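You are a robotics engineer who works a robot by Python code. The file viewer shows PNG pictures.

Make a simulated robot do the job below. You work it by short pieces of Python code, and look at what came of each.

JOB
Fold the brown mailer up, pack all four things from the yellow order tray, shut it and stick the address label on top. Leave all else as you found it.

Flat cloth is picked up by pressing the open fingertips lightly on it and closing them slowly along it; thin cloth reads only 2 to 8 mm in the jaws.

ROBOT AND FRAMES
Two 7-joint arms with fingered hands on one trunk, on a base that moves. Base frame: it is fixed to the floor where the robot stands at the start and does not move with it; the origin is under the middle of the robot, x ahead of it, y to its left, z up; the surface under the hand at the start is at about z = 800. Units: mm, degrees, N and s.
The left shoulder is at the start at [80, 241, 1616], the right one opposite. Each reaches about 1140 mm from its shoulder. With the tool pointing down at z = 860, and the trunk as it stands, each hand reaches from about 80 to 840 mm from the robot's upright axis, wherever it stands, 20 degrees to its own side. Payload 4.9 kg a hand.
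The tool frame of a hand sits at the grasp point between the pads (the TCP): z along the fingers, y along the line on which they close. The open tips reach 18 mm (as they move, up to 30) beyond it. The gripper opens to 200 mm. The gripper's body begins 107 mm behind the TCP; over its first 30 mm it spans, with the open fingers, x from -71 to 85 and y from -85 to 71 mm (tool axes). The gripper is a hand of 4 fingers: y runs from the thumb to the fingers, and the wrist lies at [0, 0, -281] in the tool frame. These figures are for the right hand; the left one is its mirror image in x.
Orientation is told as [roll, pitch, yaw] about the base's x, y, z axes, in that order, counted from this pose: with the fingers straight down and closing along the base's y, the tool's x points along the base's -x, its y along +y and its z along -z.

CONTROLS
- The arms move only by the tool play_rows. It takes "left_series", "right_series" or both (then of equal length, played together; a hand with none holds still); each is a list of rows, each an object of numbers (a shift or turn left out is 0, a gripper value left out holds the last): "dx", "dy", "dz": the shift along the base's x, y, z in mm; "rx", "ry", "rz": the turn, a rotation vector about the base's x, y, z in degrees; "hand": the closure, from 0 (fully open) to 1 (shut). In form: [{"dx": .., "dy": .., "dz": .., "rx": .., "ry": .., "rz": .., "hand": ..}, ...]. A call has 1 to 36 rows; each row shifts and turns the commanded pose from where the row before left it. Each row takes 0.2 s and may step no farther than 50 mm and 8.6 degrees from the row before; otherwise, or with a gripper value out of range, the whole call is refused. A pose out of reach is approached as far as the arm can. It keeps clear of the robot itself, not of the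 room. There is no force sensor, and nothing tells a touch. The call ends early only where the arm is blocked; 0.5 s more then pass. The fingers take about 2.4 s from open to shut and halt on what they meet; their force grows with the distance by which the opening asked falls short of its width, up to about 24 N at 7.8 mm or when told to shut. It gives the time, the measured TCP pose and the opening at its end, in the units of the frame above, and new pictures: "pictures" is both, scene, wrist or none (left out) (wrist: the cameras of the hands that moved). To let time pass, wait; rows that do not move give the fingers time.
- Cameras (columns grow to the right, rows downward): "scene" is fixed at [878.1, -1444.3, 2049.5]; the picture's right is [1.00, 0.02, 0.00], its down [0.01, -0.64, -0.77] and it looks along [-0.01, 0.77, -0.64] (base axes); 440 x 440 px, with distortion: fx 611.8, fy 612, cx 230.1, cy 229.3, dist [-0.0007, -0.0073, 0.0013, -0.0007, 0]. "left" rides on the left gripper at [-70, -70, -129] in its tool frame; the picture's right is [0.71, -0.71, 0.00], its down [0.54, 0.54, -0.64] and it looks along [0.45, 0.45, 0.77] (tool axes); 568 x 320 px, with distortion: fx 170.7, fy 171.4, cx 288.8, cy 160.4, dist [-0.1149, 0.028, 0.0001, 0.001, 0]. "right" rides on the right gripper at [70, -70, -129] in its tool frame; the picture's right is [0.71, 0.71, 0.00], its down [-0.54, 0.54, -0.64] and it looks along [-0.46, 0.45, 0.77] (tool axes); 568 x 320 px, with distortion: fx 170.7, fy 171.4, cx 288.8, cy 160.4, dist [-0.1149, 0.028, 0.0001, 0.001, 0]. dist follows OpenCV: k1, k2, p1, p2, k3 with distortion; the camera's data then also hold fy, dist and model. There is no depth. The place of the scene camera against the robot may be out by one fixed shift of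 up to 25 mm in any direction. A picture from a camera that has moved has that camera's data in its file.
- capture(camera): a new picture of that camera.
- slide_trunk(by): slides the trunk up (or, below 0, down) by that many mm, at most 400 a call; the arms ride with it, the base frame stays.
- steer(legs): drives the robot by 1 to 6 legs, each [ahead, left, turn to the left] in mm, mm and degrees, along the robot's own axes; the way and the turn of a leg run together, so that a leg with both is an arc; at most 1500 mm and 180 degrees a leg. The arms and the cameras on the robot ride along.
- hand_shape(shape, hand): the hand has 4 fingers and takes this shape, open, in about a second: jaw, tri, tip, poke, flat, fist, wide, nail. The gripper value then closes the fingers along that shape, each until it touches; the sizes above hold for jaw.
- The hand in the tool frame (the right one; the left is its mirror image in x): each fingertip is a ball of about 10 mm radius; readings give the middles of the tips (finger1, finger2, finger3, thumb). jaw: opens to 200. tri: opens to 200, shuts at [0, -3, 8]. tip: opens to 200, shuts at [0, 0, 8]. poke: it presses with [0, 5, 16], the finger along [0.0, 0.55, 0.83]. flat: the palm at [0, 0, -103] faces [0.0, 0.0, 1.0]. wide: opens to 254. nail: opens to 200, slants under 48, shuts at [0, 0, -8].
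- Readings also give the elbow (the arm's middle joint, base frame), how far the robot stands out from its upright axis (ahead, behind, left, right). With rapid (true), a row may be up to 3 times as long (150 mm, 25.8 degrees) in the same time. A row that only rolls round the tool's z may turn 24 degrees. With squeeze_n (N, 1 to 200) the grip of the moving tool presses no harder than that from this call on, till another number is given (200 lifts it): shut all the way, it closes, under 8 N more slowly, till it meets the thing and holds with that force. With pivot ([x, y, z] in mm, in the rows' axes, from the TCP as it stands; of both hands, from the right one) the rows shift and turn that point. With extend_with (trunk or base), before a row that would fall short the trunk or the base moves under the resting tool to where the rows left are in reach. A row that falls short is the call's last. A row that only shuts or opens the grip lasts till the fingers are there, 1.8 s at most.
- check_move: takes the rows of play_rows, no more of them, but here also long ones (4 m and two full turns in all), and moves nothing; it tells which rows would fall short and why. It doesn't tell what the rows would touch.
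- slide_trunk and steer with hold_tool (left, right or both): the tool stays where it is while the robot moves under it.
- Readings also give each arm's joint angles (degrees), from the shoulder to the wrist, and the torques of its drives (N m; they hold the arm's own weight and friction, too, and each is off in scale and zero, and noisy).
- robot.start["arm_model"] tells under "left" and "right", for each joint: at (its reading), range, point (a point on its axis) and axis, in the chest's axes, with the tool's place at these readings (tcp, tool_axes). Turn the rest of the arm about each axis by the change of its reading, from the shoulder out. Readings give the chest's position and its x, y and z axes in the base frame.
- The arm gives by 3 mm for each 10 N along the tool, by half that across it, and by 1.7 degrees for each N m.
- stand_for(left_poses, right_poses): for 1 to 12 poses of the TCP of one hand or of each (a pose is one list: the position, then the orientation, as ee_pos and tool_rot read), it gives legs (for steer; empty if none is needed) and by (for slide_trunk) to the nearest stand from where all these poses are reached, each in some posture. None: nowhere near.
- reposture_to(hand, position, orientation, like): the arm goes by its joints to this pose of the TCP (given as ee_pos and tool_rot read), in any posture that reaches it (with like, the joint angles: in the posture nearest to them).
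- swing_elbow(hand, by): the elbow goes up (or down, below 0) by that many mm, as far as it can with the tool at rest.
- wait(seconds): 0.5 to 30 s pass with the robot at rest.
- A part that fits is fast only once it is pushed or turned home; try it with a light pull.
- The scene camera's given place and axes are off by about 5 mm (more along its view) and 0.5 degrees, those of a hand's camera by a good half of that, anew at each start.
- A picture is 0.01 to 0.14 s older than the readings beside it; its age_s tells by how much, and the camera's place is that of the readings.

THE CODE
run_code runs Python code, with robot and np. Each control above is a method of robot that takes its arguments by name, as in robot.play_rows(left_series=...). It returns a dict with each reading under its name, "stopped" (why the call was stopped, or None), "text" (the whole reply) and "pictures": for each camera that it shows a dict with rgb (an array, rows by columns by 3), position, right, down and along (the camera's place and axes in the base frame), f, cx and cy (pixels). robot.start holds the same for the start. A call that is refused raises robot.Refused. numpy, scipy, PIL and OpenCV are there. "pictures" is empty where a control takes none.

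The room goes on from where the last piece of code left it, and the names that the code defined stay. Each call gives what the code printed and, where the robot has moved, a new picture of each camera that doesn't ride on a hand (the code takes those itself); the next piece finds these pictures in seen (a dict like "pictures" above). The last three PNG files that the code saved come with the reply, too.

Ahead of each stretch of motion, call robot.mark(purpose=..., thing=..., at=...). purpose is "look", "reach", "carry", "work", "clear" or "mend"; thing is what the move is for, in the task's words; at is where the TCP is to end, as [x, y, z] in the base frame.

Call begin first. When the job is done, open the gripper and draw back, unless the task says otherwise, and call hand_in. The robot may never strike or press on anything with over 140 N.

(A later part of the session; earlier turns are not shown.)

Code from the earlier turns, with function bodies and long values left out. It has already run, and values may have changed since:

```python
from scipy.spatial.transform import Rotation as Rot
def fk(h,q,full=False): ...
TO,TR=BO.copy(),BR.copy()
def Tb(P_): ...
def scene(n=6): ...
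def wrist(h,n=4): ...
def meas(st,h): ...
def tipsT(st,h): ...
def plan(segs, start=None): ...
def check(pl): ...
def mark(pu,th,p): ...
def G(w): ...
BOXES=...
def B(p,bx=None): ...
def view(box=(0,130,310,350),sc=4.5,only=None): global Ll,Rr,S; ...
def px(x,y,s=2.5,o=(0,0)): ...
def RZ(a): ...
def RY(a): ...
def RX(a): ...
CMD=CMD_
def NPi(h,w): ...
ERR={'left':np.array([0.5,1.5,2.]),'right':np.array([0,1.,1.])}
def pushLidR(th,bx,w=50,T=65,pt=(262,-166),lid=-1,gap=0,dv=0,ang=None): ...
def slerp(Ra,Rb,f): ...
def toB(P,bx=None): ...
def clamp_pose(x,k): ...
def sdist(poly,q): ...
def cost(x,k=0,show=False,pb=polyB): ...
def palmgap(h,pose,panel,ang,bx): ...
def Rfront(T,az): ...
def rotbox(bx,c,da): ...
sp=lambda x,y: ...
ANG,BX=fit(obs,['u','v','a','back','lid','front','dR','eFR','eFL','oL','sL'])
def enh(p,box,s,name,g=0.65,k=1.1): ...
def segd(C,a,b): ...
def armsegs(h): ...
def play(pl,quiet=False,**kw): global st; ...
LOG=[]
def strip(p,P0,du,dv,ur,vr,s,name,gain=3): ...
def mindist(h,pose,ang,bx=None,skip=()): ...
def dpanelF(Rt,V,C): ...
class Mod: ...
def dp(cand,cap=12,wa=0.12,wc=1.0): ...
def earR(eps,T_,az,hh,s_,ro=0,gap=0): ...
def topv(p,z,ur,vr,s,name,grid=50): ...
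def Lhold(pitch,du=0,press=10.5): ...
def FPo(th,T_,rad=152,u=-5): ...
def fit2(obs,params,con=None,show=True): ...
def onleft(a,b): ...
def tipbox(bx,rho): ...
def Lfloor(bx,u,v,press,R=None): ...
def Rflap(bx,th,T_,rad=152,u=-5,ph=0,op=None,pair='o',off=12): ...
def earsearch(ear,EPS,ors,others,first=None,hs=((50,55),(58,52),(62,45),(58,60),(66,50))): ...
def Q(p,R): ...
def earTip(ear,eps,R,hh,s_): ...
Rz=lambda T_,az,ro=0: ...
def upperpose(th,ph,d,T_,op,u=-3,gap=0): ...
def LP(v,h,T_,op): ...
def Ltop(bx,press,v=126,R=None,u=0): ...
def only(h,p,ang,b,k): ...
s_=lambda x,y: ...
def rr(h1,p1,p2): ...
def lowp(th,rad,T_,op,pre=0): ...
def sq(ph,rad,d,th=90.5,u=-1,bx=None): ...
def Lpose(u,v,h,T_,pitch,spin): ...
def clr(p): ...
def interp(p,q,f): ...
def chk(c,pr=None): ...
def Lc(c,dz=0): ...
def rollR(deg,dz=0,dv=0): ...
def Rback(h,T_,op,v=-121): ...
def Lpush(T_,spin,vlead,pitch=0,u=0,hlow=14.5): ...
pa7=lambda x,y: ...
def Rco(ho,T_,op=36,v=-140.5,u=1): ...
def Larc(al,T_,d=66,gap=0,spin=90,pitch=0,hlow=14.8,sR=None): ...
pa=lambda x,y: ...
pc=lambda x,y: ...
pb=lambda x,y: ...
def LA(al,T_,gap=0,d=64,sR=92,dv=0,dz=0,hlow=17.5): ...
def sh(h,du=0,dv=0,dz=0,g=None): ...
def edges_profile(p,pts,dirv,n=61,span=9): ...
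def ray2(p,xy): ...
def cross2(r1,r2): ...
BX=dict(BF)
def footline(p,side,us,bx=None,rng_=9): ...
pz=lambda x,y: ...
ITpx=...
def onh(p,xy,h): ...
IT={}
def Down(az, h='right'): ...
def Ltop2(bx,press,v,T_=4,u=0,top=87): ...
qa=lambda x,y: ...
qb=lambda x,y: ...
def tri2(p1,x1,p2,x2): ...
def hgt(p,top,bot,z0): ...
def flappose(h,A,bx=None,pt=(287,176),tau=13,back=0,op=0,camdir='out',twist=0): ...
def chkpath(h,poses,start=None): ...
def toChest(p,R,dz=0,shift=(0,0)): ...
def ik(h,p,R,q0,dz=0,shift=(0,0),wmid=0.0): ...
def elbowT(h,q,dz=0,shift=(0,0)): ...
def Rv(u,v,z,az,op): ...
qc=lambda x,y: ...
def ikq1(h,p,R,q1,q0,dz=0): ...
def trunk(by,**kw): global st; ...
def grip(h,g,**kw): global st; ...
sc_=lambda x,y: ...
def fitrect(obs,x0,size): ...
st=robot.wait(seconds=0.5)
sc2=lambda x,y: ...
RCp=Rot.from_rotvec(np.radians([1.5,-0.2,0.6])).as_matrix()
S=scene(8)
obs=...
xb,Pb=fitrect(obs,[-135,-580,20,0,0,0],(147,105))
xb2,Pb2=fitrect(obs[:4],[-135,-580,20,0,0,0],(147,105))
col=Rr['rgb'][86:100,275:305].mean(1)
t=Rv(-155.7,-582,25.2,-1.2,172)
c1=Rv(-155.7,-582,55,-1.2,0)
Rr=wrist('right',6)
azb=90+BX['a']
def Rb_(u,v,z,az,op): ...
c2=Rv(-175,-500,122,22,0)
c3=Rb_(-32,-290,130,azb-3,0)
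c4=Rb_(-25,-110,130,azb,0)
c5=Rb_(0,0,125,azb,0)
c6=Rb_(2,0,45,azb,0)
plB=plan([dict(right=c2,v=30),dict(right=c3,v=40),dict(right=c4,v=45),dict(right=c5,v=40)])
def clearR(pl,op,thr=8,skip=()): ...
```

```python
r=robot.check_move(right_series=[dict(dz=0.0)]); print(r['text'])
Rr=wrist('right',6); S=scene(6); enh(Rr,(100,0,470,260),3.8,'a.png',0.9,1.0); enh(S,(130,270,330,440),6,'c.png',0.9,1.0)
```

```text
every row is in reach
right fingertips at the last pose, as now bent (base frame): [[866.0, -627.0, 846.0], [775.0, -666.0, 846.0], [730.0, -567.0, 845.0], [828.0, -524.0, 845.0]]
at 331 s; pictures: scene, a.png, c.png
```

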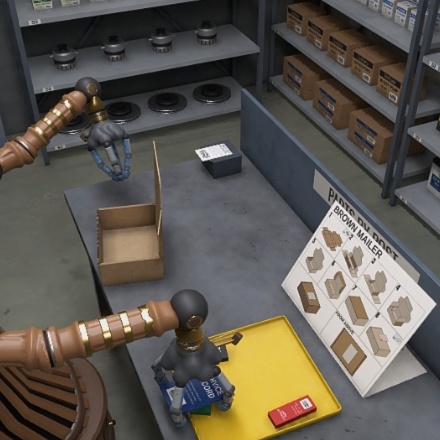

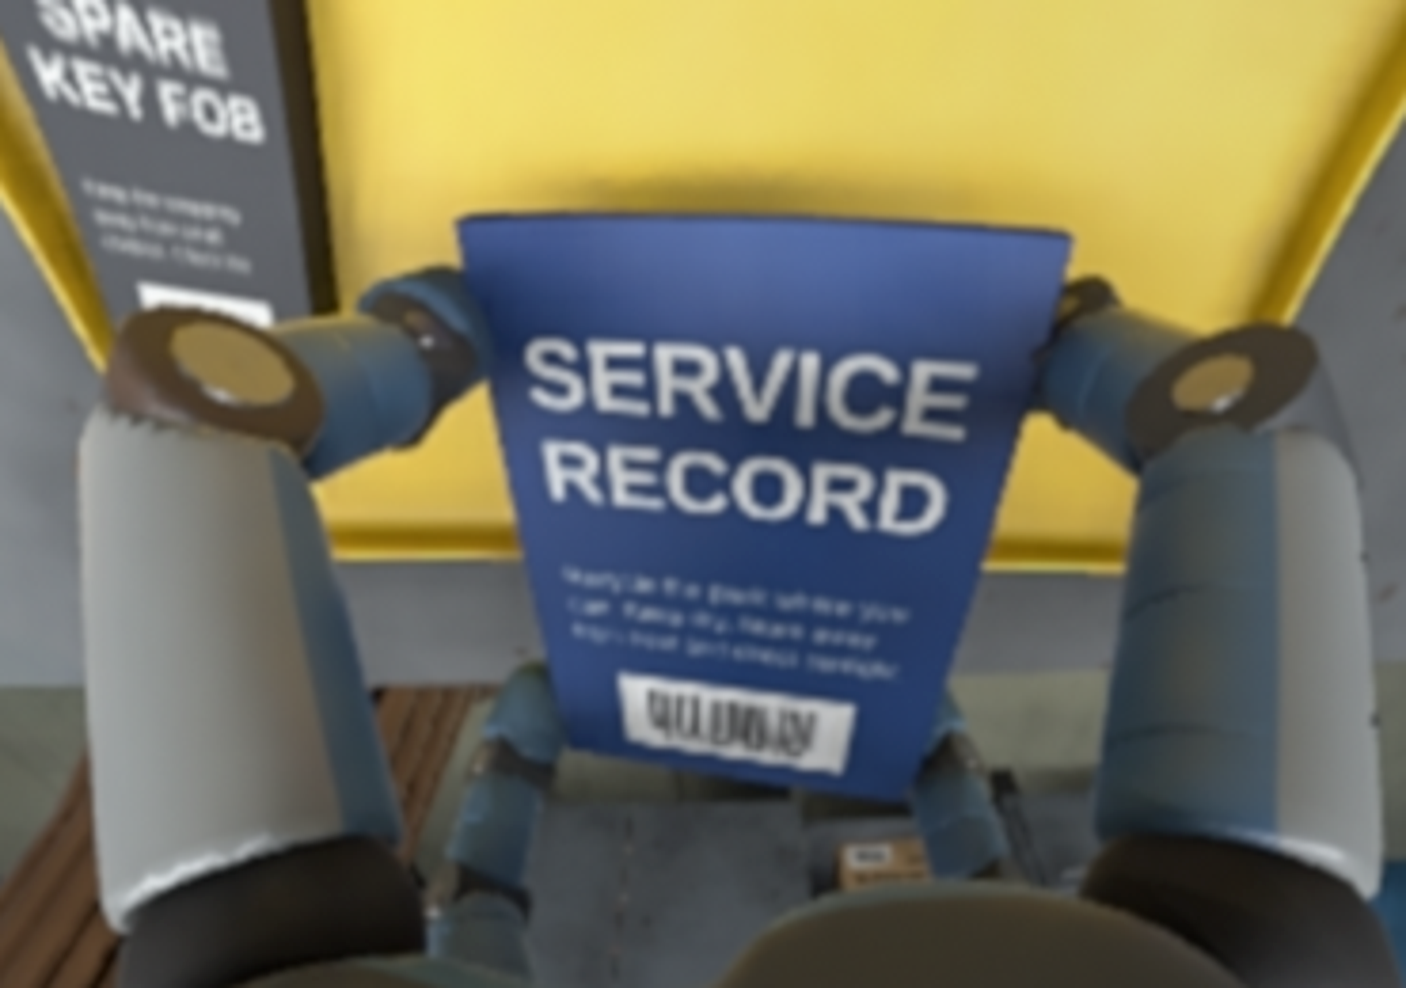

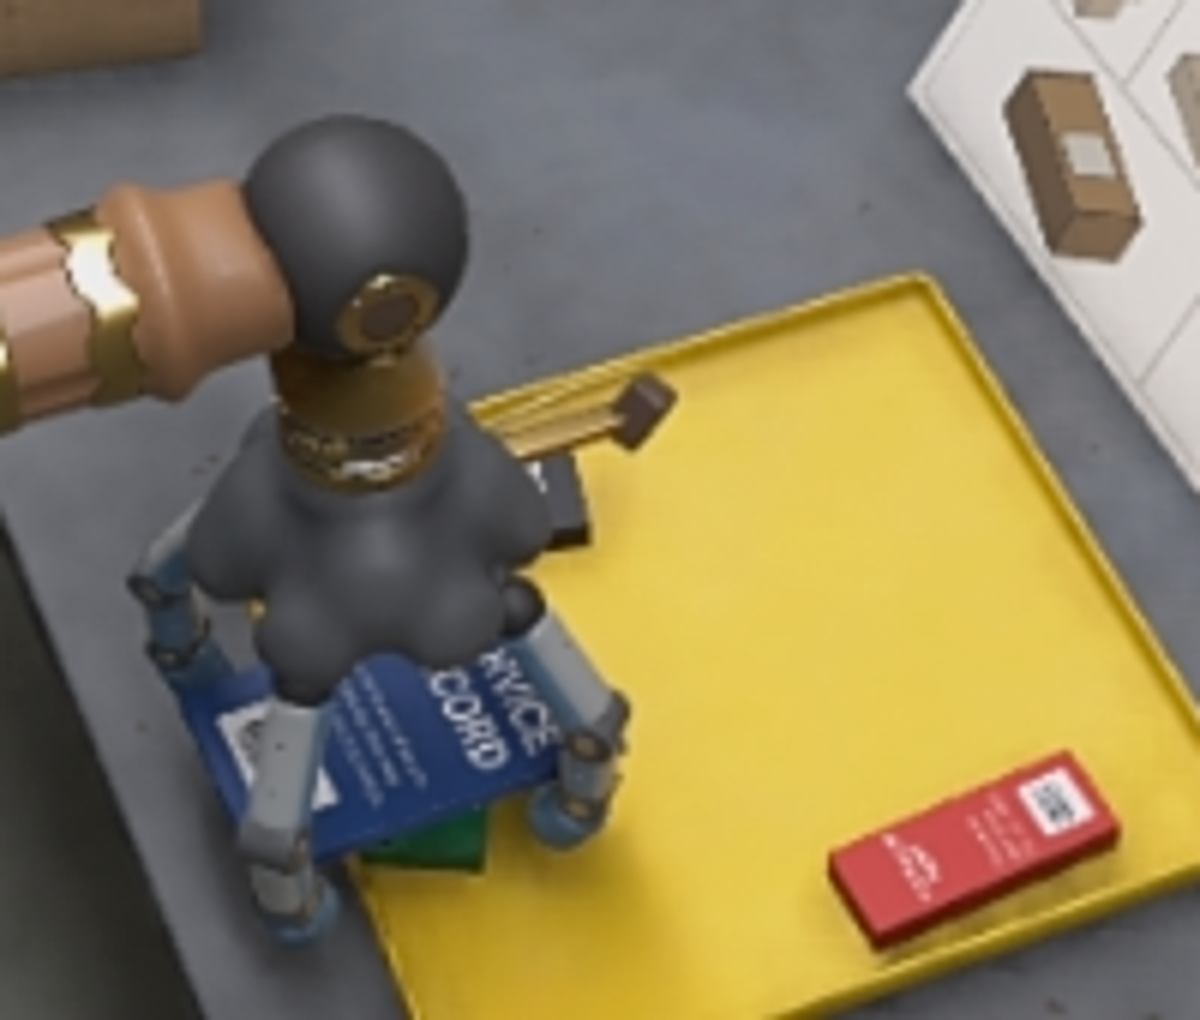

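```python
obs=[(Rr,0,qc(457,226)),(Rr,1,qc(1073,240)),(Rr,2,qc(912,800)),(Rr,3,qc(566,745))]
xb2,Pb2=fitrect(obs,[-155,-580,60,0,0,0],(147,105)); print(np.round(Pb2,1))
tp=np.array(tipsT(st,'right')); Rb2=RZ(xb2[3])@RY(xb2[4])@RX(xb2[5]); print(np.round(tp,1)); print(np.round((tp-xb2[:3])@Rb2,1))
```

```text
[-147.2 -586.4   61.2   -1.     0.1  -11.2] [ 0.1 -0.7 -0.3  0.1  0.2 -0.1  0.5 -0.1 -0.8 -0.7  0.6  1.1]
[[ -72.8 -536.3   50.8]
 [ -74.7 -639.3   71.2]
 [-221.6 -636.6   71.5]
 [-219.8 -533.6   51.1]]
[[-106.6 -637.8   44.7]
 [-205.4 -637.1   46.5]
 [-205.8 -528.1   44.9]
 [ -97.7 -528.1   45.1]]
[[ 41.6 -46.4 -26. ]
 [-57.2 -47.9 -24.6]
 [-59.6  59.3  -4.9]
 [ 48.5  61.2  -4.1]]
at 331 s; pictures: none, as the robot has not moved
```

```python
play(plB)
print([np.round(toB(t),1) for t in tipsT(st,'right')])
view((0,110,310,330))
```

```text
left pos [-80.  258.1 124.5] err [ 1.8 -0.6 -2.3] rot [-0.3  0.3 -0.3] w 0.0 F [-0.3  0.1  0.1] 
   q [66.6, -3.5, -42.0, 112.8, 28.0, -111.6, -117.1] tips [[-8.6, -1.1, 9.1], [0.5, 9.0, 8.9], [8.8, -0.6, 9.7], [0.2, -9.8, 8.8]]
right pos [-133.8    7.1  123.4] err [ 0.6 -0.1 -5.8] rot [-0.6 -1.6 -0.7] w 134.5 F [0.4 0.7 1.6] 
   q [-92.9, 4.3, 60.2, 112.2, -4.2, -112.2, 90.2] tips [[73.8, -0.5, 9.1], [1.0, 72.4, 7.8], [-75.3, -2.2, 8.5], [-0.3, -80.6, 8.8]]
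[array([ 51.9,  52.2, 116.9]), array([ 51.9, -50.8, 115.8]), array([-54.8, -51.9, 112.3]), array([-57.1,  56.6, 114.5])]
at 336 s; pictures: scene, a.png, b.png, c.png
```

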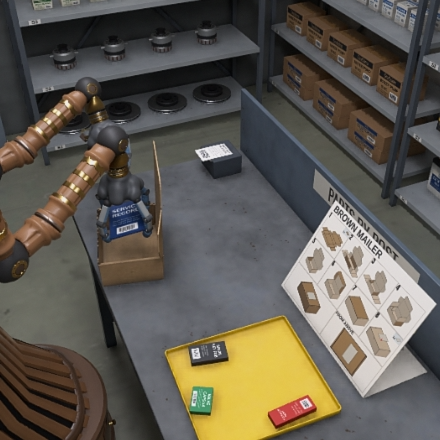

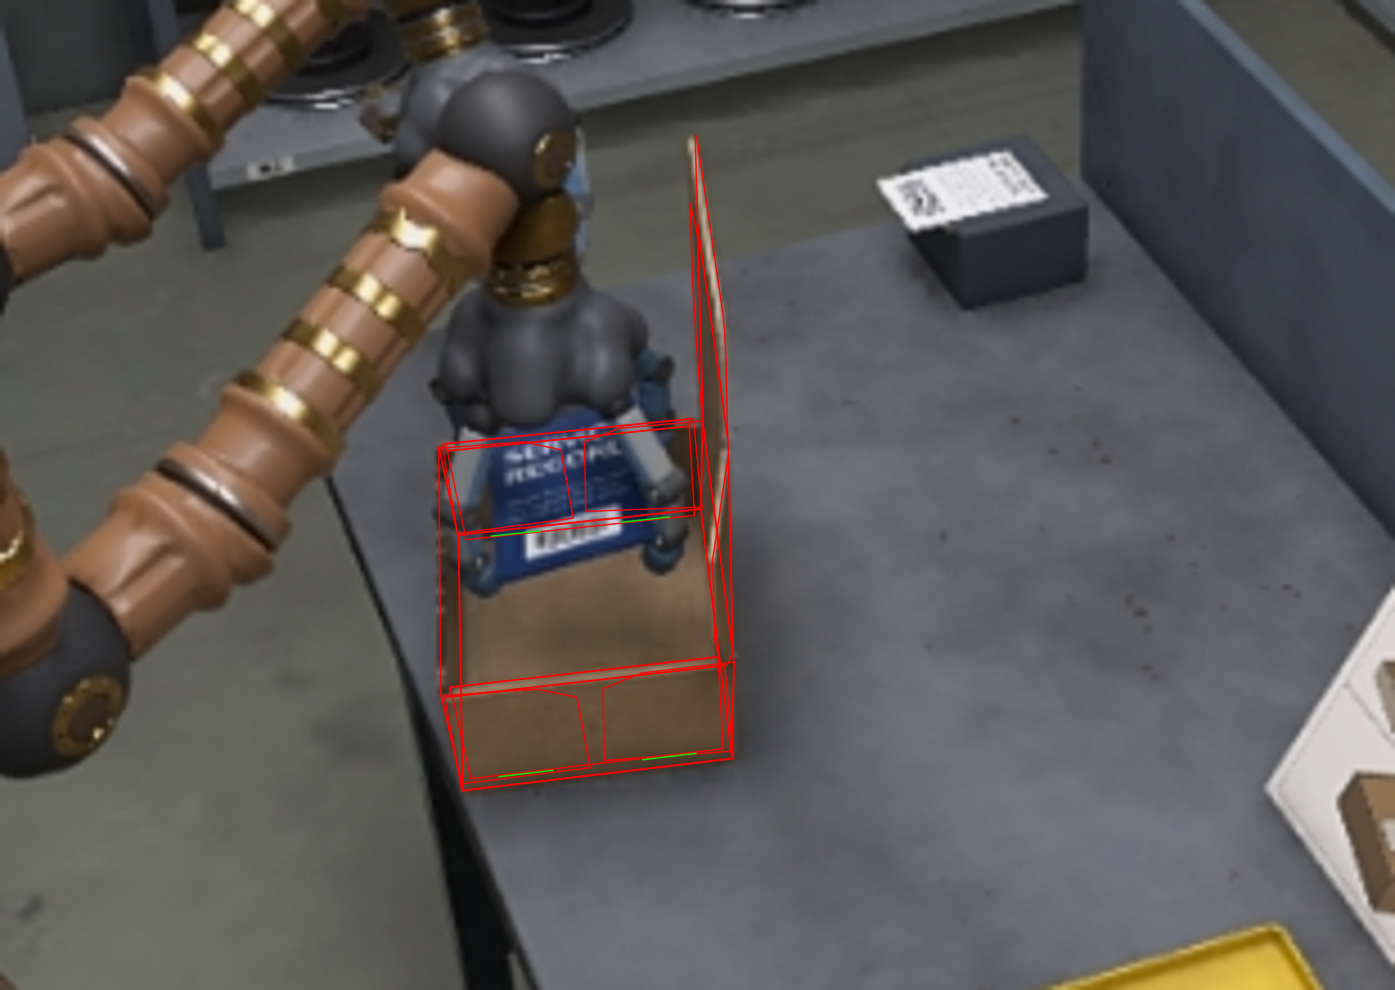

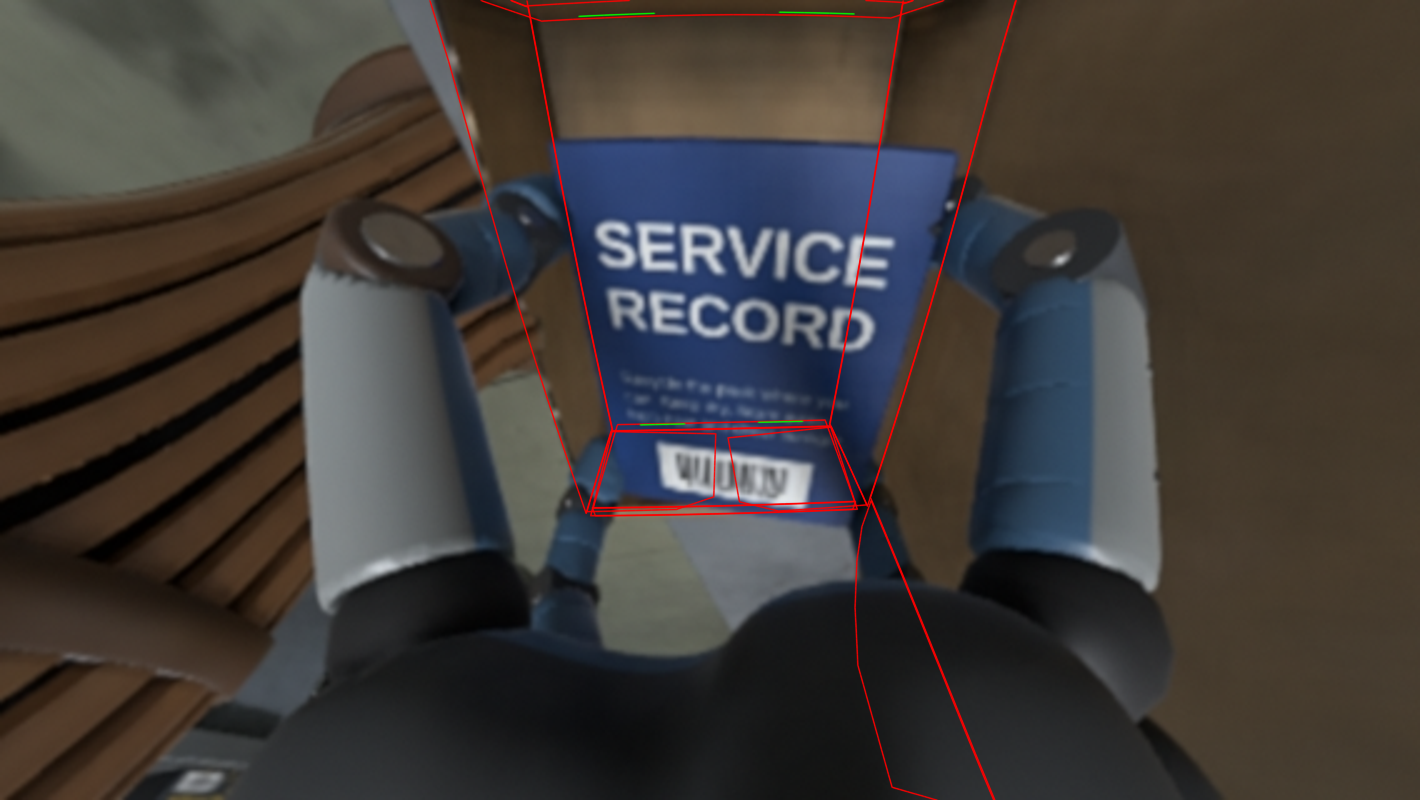

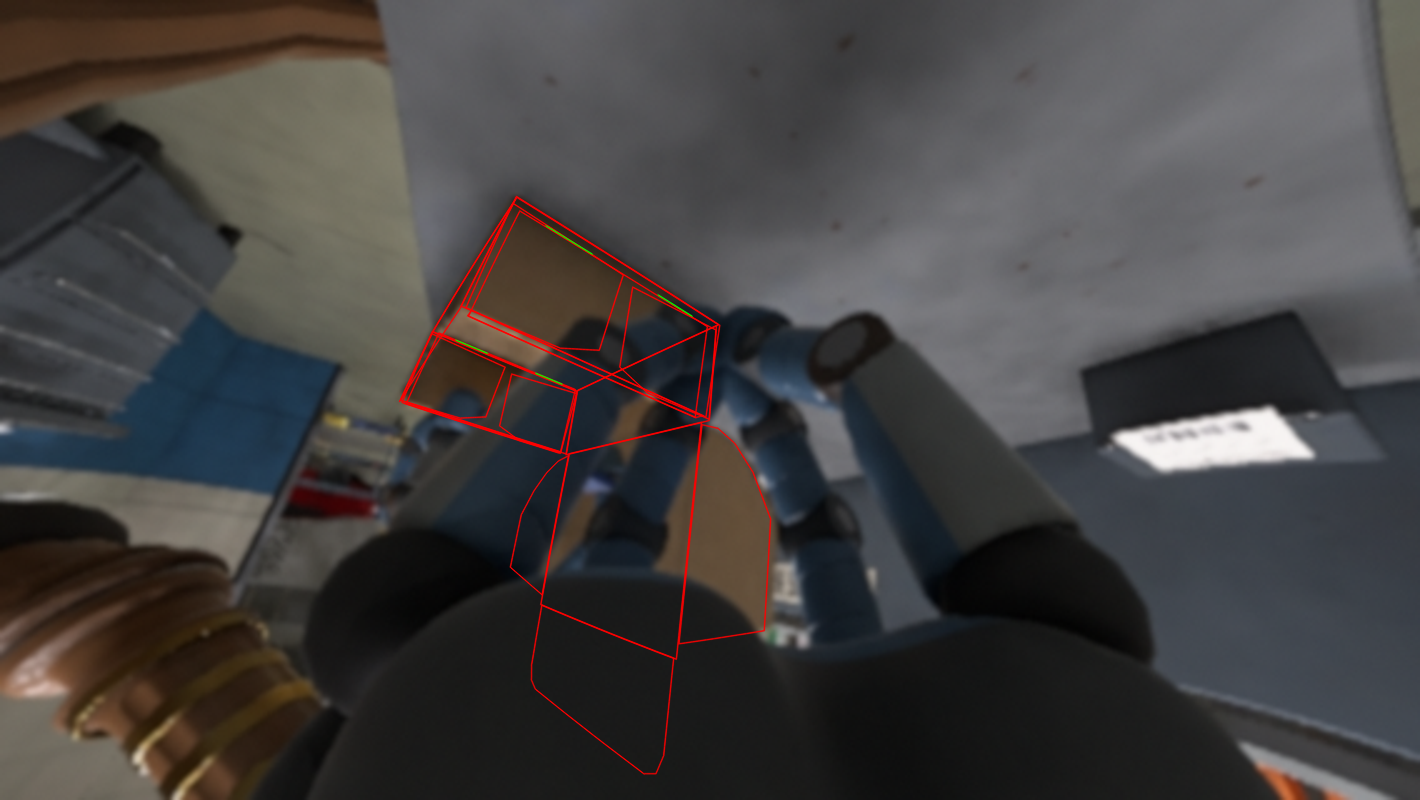

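```python
RCp=Rot.from_rotvec(np.radians([0.6,1.6,0.7])).as_matrix(); ERR['right']=np.array([-0.6,0,5.3])
d1=Rb_(4,-3,60,azb,0); d2=Rb_(4,-3,28,azb,0)
pl=plan([dict(right=d1,v=24),dict(right=d2,v=13)]); check(pl)
mark('carry','service record booklet',d2[0])
play(pl)
print([np.round(toB(t),1) for t in tipsT(st,'right')])
mark('clear','service record booklet',d2[0])
play(plan([dict(right=(None,None,G(140)),n=1,gs=False),dict(right=(None,None,G(167)),n=4),dict(n=1)]))
print([np.round(toB(t),1) for t in tipsT(st,'right')])
view((0,110,310,330))
```

```text
right 6 rows: every row is in reach
right fingertips at the last pose, as now bent (base frame): [[623.0, 7.0, 819.0], [642.0, -94.0, 820.0], [537.0, -114.0, 819.0], [515.0, -8.0, 819.0]]
left pos [-80.1 258.2 124.5] err [ 1.7 -0.6 -2.3] rot [-0.3  0.3 -0.3] w 0.0 F [-0.2  0.3  0.3] 
   q [66.6, -3.5, -42.0, 112.8, 28.0, -111.6, -117.1] tips [[-8.6, -1.1, 9.1], [0.5, 9.0, 8.9], [8.8, -0.6, 9.7], [0.2, -9.8, 8.8]]
right pos [-129.6    3.8   28.5] err [ 1.4  0.2 -4.8] rot [-0.4 -1.8 -0.8] w 134.6 F [0.  0.1 1.4] 
   q [-91.6, 1.7, 58.3, 100.3, -1.4, -100.7, 92.1] tips [[73.8, -0.5, 9.1], [1.0, 72.4, 7.8], [-75.3, -2.2, 8.5], [-0.3, -80.6, 8.8]]
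[array([56.6, 50. , 19.8]), array([ 56.6, -53.1,  20.6]), array([-50.1, -54.2,  19.6]), array([-52.4,  54.3,  19.8])]
left pos [-80.1 258.2 124.5] err [ 1.7 -0.6 -2.3] rot [-0.3  0.3 -0.3] w 0.0 F [-0.1  0.3  0.2] 
   q [66.6, -3.5, -42.0, 112.8, 28.0, -111.6, -117.1] tips [[-8.6, -1.1, 9.1], [0.5, 9.0, 8.9], [8.8, -0.6, 9.7], [0.2, -9.8, 8.8]]
right pos [-129.5    3.6   28.8] err [ 1.5 -0.  -4.5] rot [-0.4 -1.8 -0.7] w 165.3 F [-0.1 -0.  -1.2] 
   q [-91.6, 1.7, 58.3, 100.3, -1.4, -100.7, 92.1] tips [[92.7, 0.0, 8.0], [-0.3, 92.9, 8.3], [-93.0, -0.3, 9.5], [-0.3, -93.0, 9.7]]
[array([70.4, 62.8, 21.3]), array([ 70.4, -68.6,  20.3]), array([-61. , -68.4,  18.8]), array([-61.1,  62.7,  19.3])]
at 340 s; pictures: scene, a.png, b.png, c.png
```

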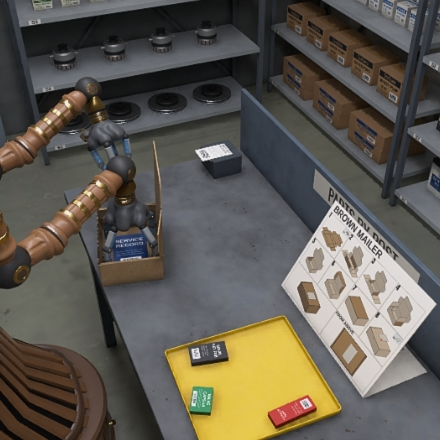

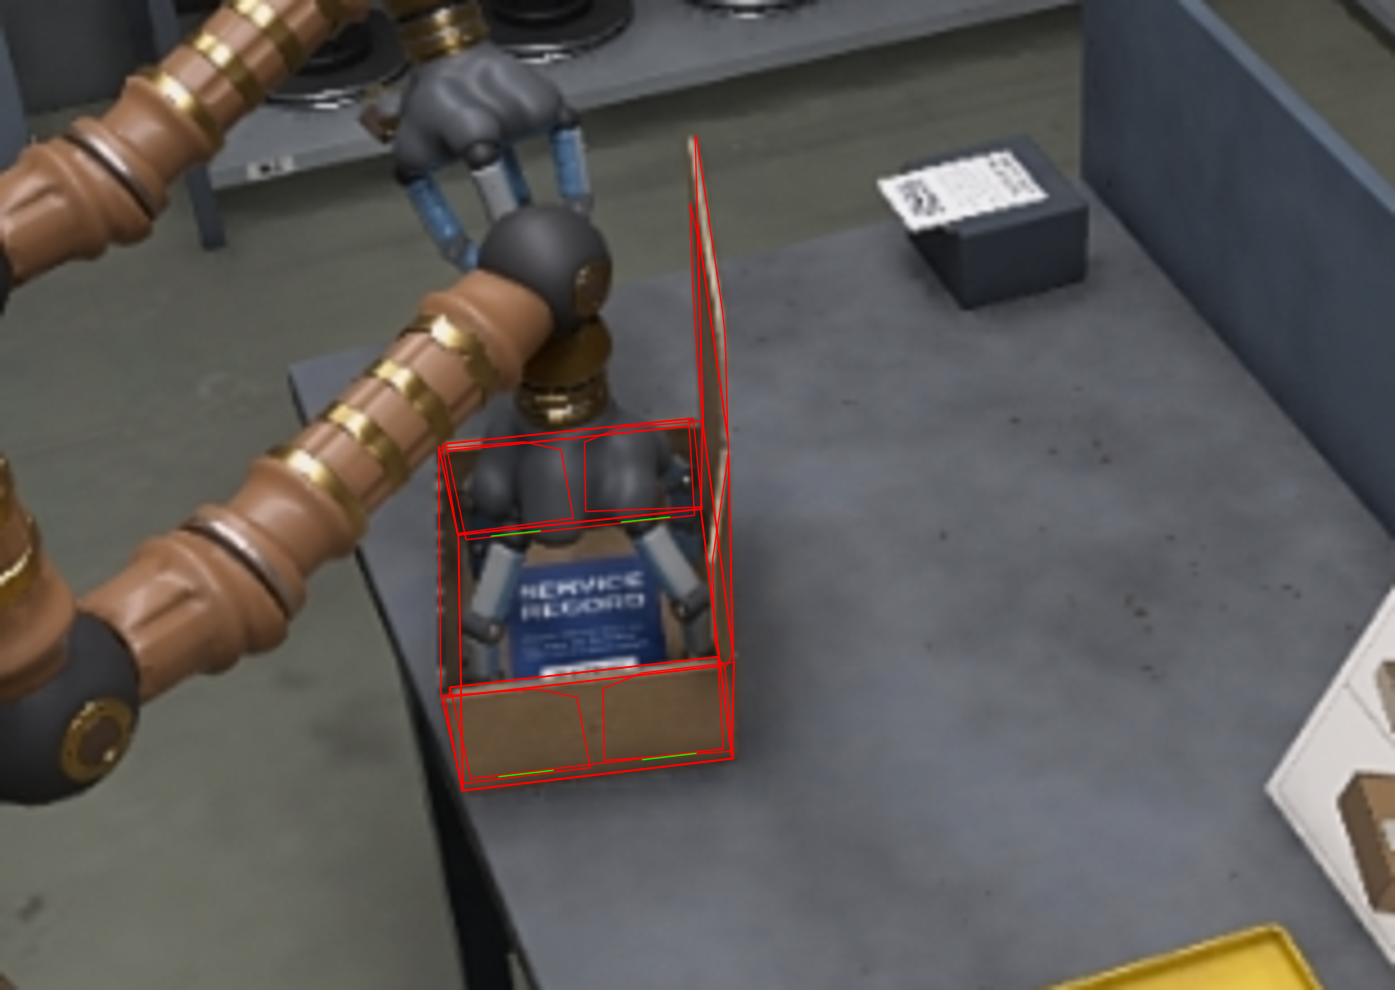

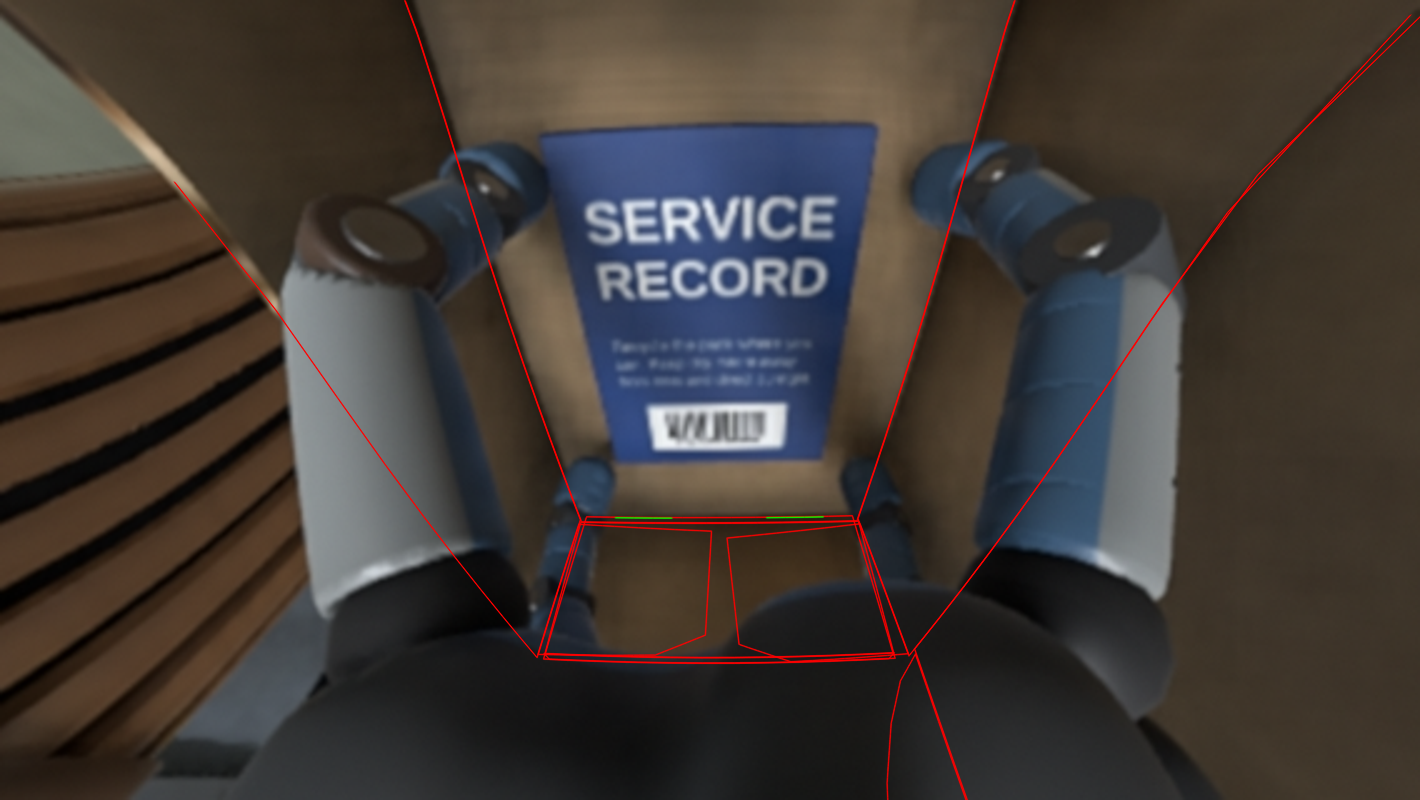

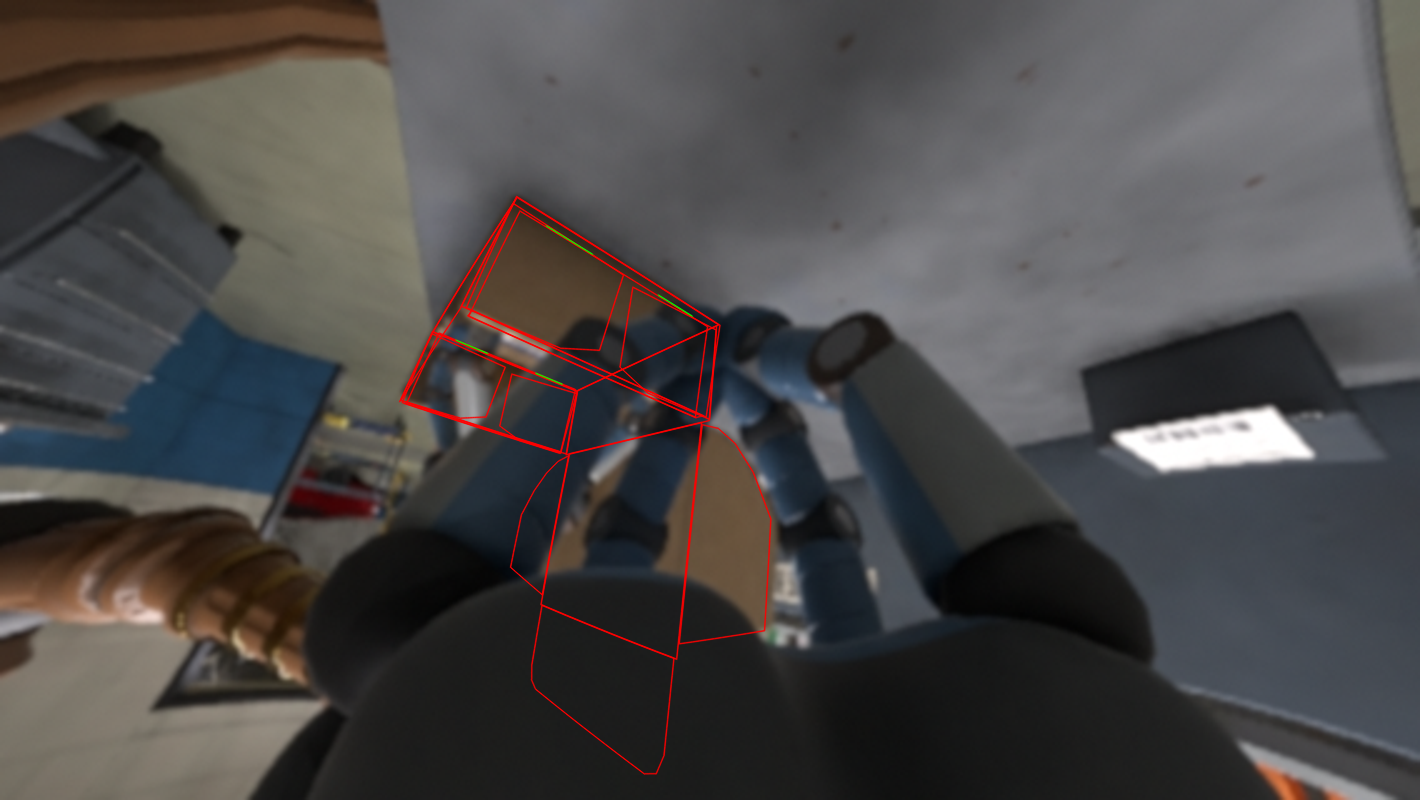

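```python
S=scene(10); enh(S,(150,305,350,440),7,'a.png',0.9,1.0)
obs=[(Rr,0,px(878,127)),(Rr,1,px(822,457)),(Rr,2,px(615,461)),(Rr,3,px(541,136))]
P=np.array([toB(onh(Rr,o[2],9)) for o in obs]); print(np.round(P,1),np.round(P.mean(0),1))
```

```text
[[ 50.9  79.2   9. ]
 [ 53.2 -64.9   9. ]
 [-52.  -67.1   9. ]
 [-52.5  77.7   9. ]] [-0.1  6.2  9. ]
at 340 s; pictures: a.png
```

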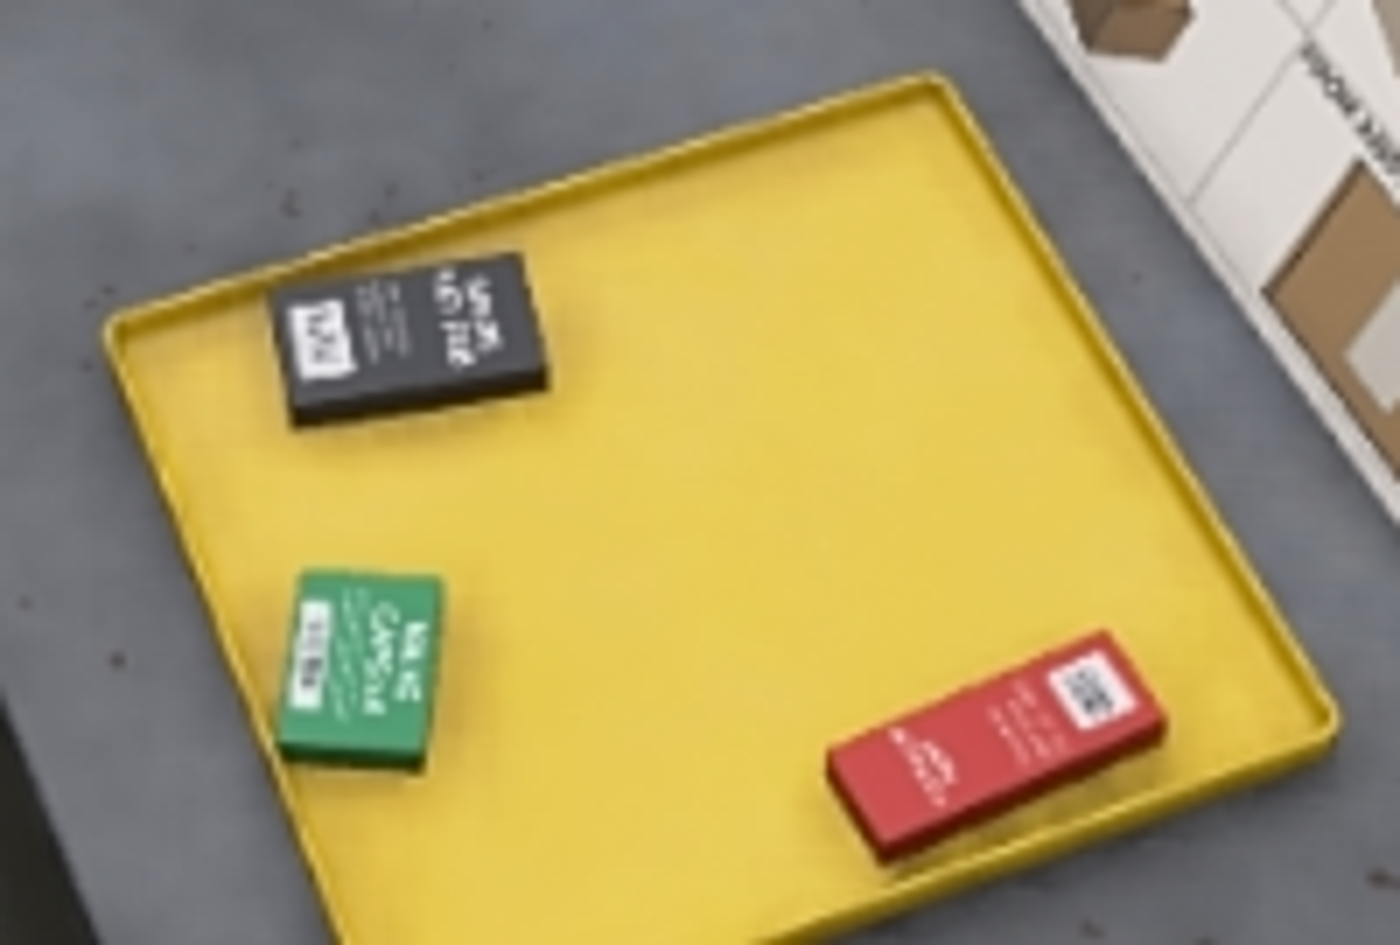

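```python
ITpx['green']=([(301,568),(445,575),(424,752),(279,740)],None)
HT=dict(black=17,green=16,red=15.5); OFF=dict(black=(0.7,-1.2),green=(1.2,-2),red=(3.3,-2.6))
for k in ('black','green','red'):
    P=np.array([onh(S,pz(*t),HT[k]) for t in ITpx[k][0]]); P[:,:2]+=OFF[k]; IT[k]=P
    print(k,np.round(P.mean(0),1),np.round([np.linalg.norm(P[j]-P[(j+1)%4]) for j in range(4)],1),[round(float(np.degrees(np.arctan2(*(P[(j+1)%4]-P[j])[1::-1]))),1) for j in range(4)],np.round(P[:,:2]).tolist())
for nm_,pts_ in (('left rim',((190,296),(400,232),(700,140))),('front rim',((160,450),(250,680),(330,905))),('right rim',((800,925),(1000,850),(1250,755)))):
    print(nm_,[np.round(onh(S,pz(*t),17)[:2]+[1.5,-1.5]).tolist() for t in pts_])
import re
seen_=set()
for t in LOG:
    for h in ('left','right'):
        m=re.search(h+r'_shape: (\w+)\n'+h+r'_fingertips: (.*)',t)
        if m and m.group(1)!='jaw' and (m.group(1),m.group(2)[:14]) not in seen_: seen_.add((m.group(1),m.group(2)[:14])); print(h,m.group(1),m.group(2))
print(len(LOG))
```

```text
black [ -68.6 -458.5   17. ] [94.6 54.  94.3 55.9] [-14.1, -102.6, 167.0, 77.6] [[-109.0, -420.0], [-17.0, -443.0], [-29.0, -496.0], [-120.0, -475.0]]
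green [-136.5 -582.5   16. ] [49.9 70.5 48.6 68.7] [-27.5, -118.7, 150.3, 62.4] [[-142.0, -540.0], [-98.0, -563.0], [-132.0, -625.0], [-174.0, -601.0]]
red [  47.7 -697.4   15.5] [109.2  38.8 109.6  40. ] [1.4, -89.4, -178.0, 90.2] [[-7.0, -679.0], [102.0, -676.0], [103.0, -715.0], [-7.0, -719.0]]
left rim [[-135.0, -413.0], [-54.0, -416.0], [68.0, -421.0]]
front rim [[-169.0, -473.0], [-174.0, -576.0], [-181.0, -665.0]]
right rim [[-47.0, -734.0], [25.0, -736.0], [118.0, -739.0]]
50
at 340 s; pictures: none, as the robot has not moved
```

```python
def poseq(h,q):
    Cx=np.array(st['chest axes']).T; c=np.array(st['chest position']); P_,R_=fk(h,q); return Tb(c+Cx@P_),TR.T@Cx@R_
q0=np.array(st['right_joint angles'],float)
kb=np.array([-68.6,-458.5])+13*np.array([0.233,0.972]); azk=-13.5+4+135
hov=(np.r_[kb,125.],Down(azk))
for start in ((0,-3,132),(-30,-60,135),(-35,-200,135)):
    ps=B(start); qa_,e=ik('right',ps,Down(azb),q0)
    qb_,e2=ik('right',*hov,np.array([25,10,0,110,0,-105,60.]),wmid=1)
    print(start,np.round(qa_),round(e,1),np.round(qb_),round(e2,1))
    for f in np.linspace(0,1,9):
        p,R=poseq('right',qa_*(1-f)+qb_*f); print('   ',np.round(toB(p)),round(float(np.degrees(np.arccos(-R[2,2])))),mindist('right',(p,R,G(120)),ANG,BX))
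```

```text
(0, -3, 132) [ -89.    7.   58.  111.   -7. -115.   87.] 0.0 [  28.    7.   -6.  107.    1. -113.  -12.] 0.0
code264:11: RuntimeWarning: invalid value encountered in arccos
  p,R=poseq('right',qa_*(1-f)+qb_*f); print('   ',np.round(toB(p)),round(float(np.degrees(np.arccos(-R[2,2])))),mindist('right',(p,R,G(120)),ANG,BX))
Traceback (most recent call last):
  File "code264", line 11, in <module>
    p,R=poseq('right',qa_*(1-f)+qb_*f); print('   ',np.round(toB(p)),round(float(np.degrees(np.arccos(-R[2,2])))),mindist('right',(p,R,G(120)),ANG,BX))
                                                                     ~~~~~^^^^^^^^^^^^^^^^^^^^^^^^^^^^^^^^^^^^^^^
ValueError: cannot convert float NaN to integer
at 340 s; pictures: none, as the robot has not moved
```

```python
print(st['text'])
print(kb, azk, azb)
view((0,110,310,330))
```

```text
t: 340.3
left_ee_pos: [520.6, 199.0, 924.5]
left_tool_rot: [25.2, 13.6, -165.5]
left_gripper_width: 0.0
left_shape: jaw
left_fingertips: [[-8.6, -1.1, 9.1], [0.5, 9.0, 8.9], [8.8, -0.6, 9.7], [0.2, -9.8, 8.8]]
left_joint angles: [66.6, -3.5, -42.0, 112.8, 28.0, -111.6, -117.1]
left_joint torques: [-0.19, 10.21, -0.99, 11.8, 0.67, 0.23, 0.07]
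left_elbow: [169.3, -6.3, 1067.1]
right_ee_pos: [580.6, -53.3, 828.8]
right_tool_rot: [-0.1, 0.3, -125.0]
right_gripper_width: 165.3
right_shape: jaw
right_fingertips: [[92.7, 0.0, 8.0], [-0.3, 92.9, 8.3], [-93.0, -0.3, 9.5], [-0.3, -93.0, 9.7]]
right_joint angles: [-91.6, 1.7, 58.3, 100.3, -1.4, -100.7, 92.1]
right_joint torques: [-2.74, 11.52, 1.06, 13.39, -0.14, -0.11, 0.16]
right_elbow: [354.1, -406.3, 1071.0]
right joints allow a turn about the tool's z of: [80.0, -260.0]
trunk travel left (down, up): [-535.0, 305.0]
robot x, y, heading: [167.0, -261.1, 24.0]
stands out: [567.0, 300.0, 467.0, 320.0]
chest position: [169.1, -259.8, 1517.8]
chest axes: [[0.9132, 0.4075, -0.0025], [-0.4075, 0.9132, -0.0009], [0.0019, 0.0019, 1.0]]
[ -65.6 -445.9] 125.5 75.6
at 340 s; pictures: a.png, b.png, c.png
```

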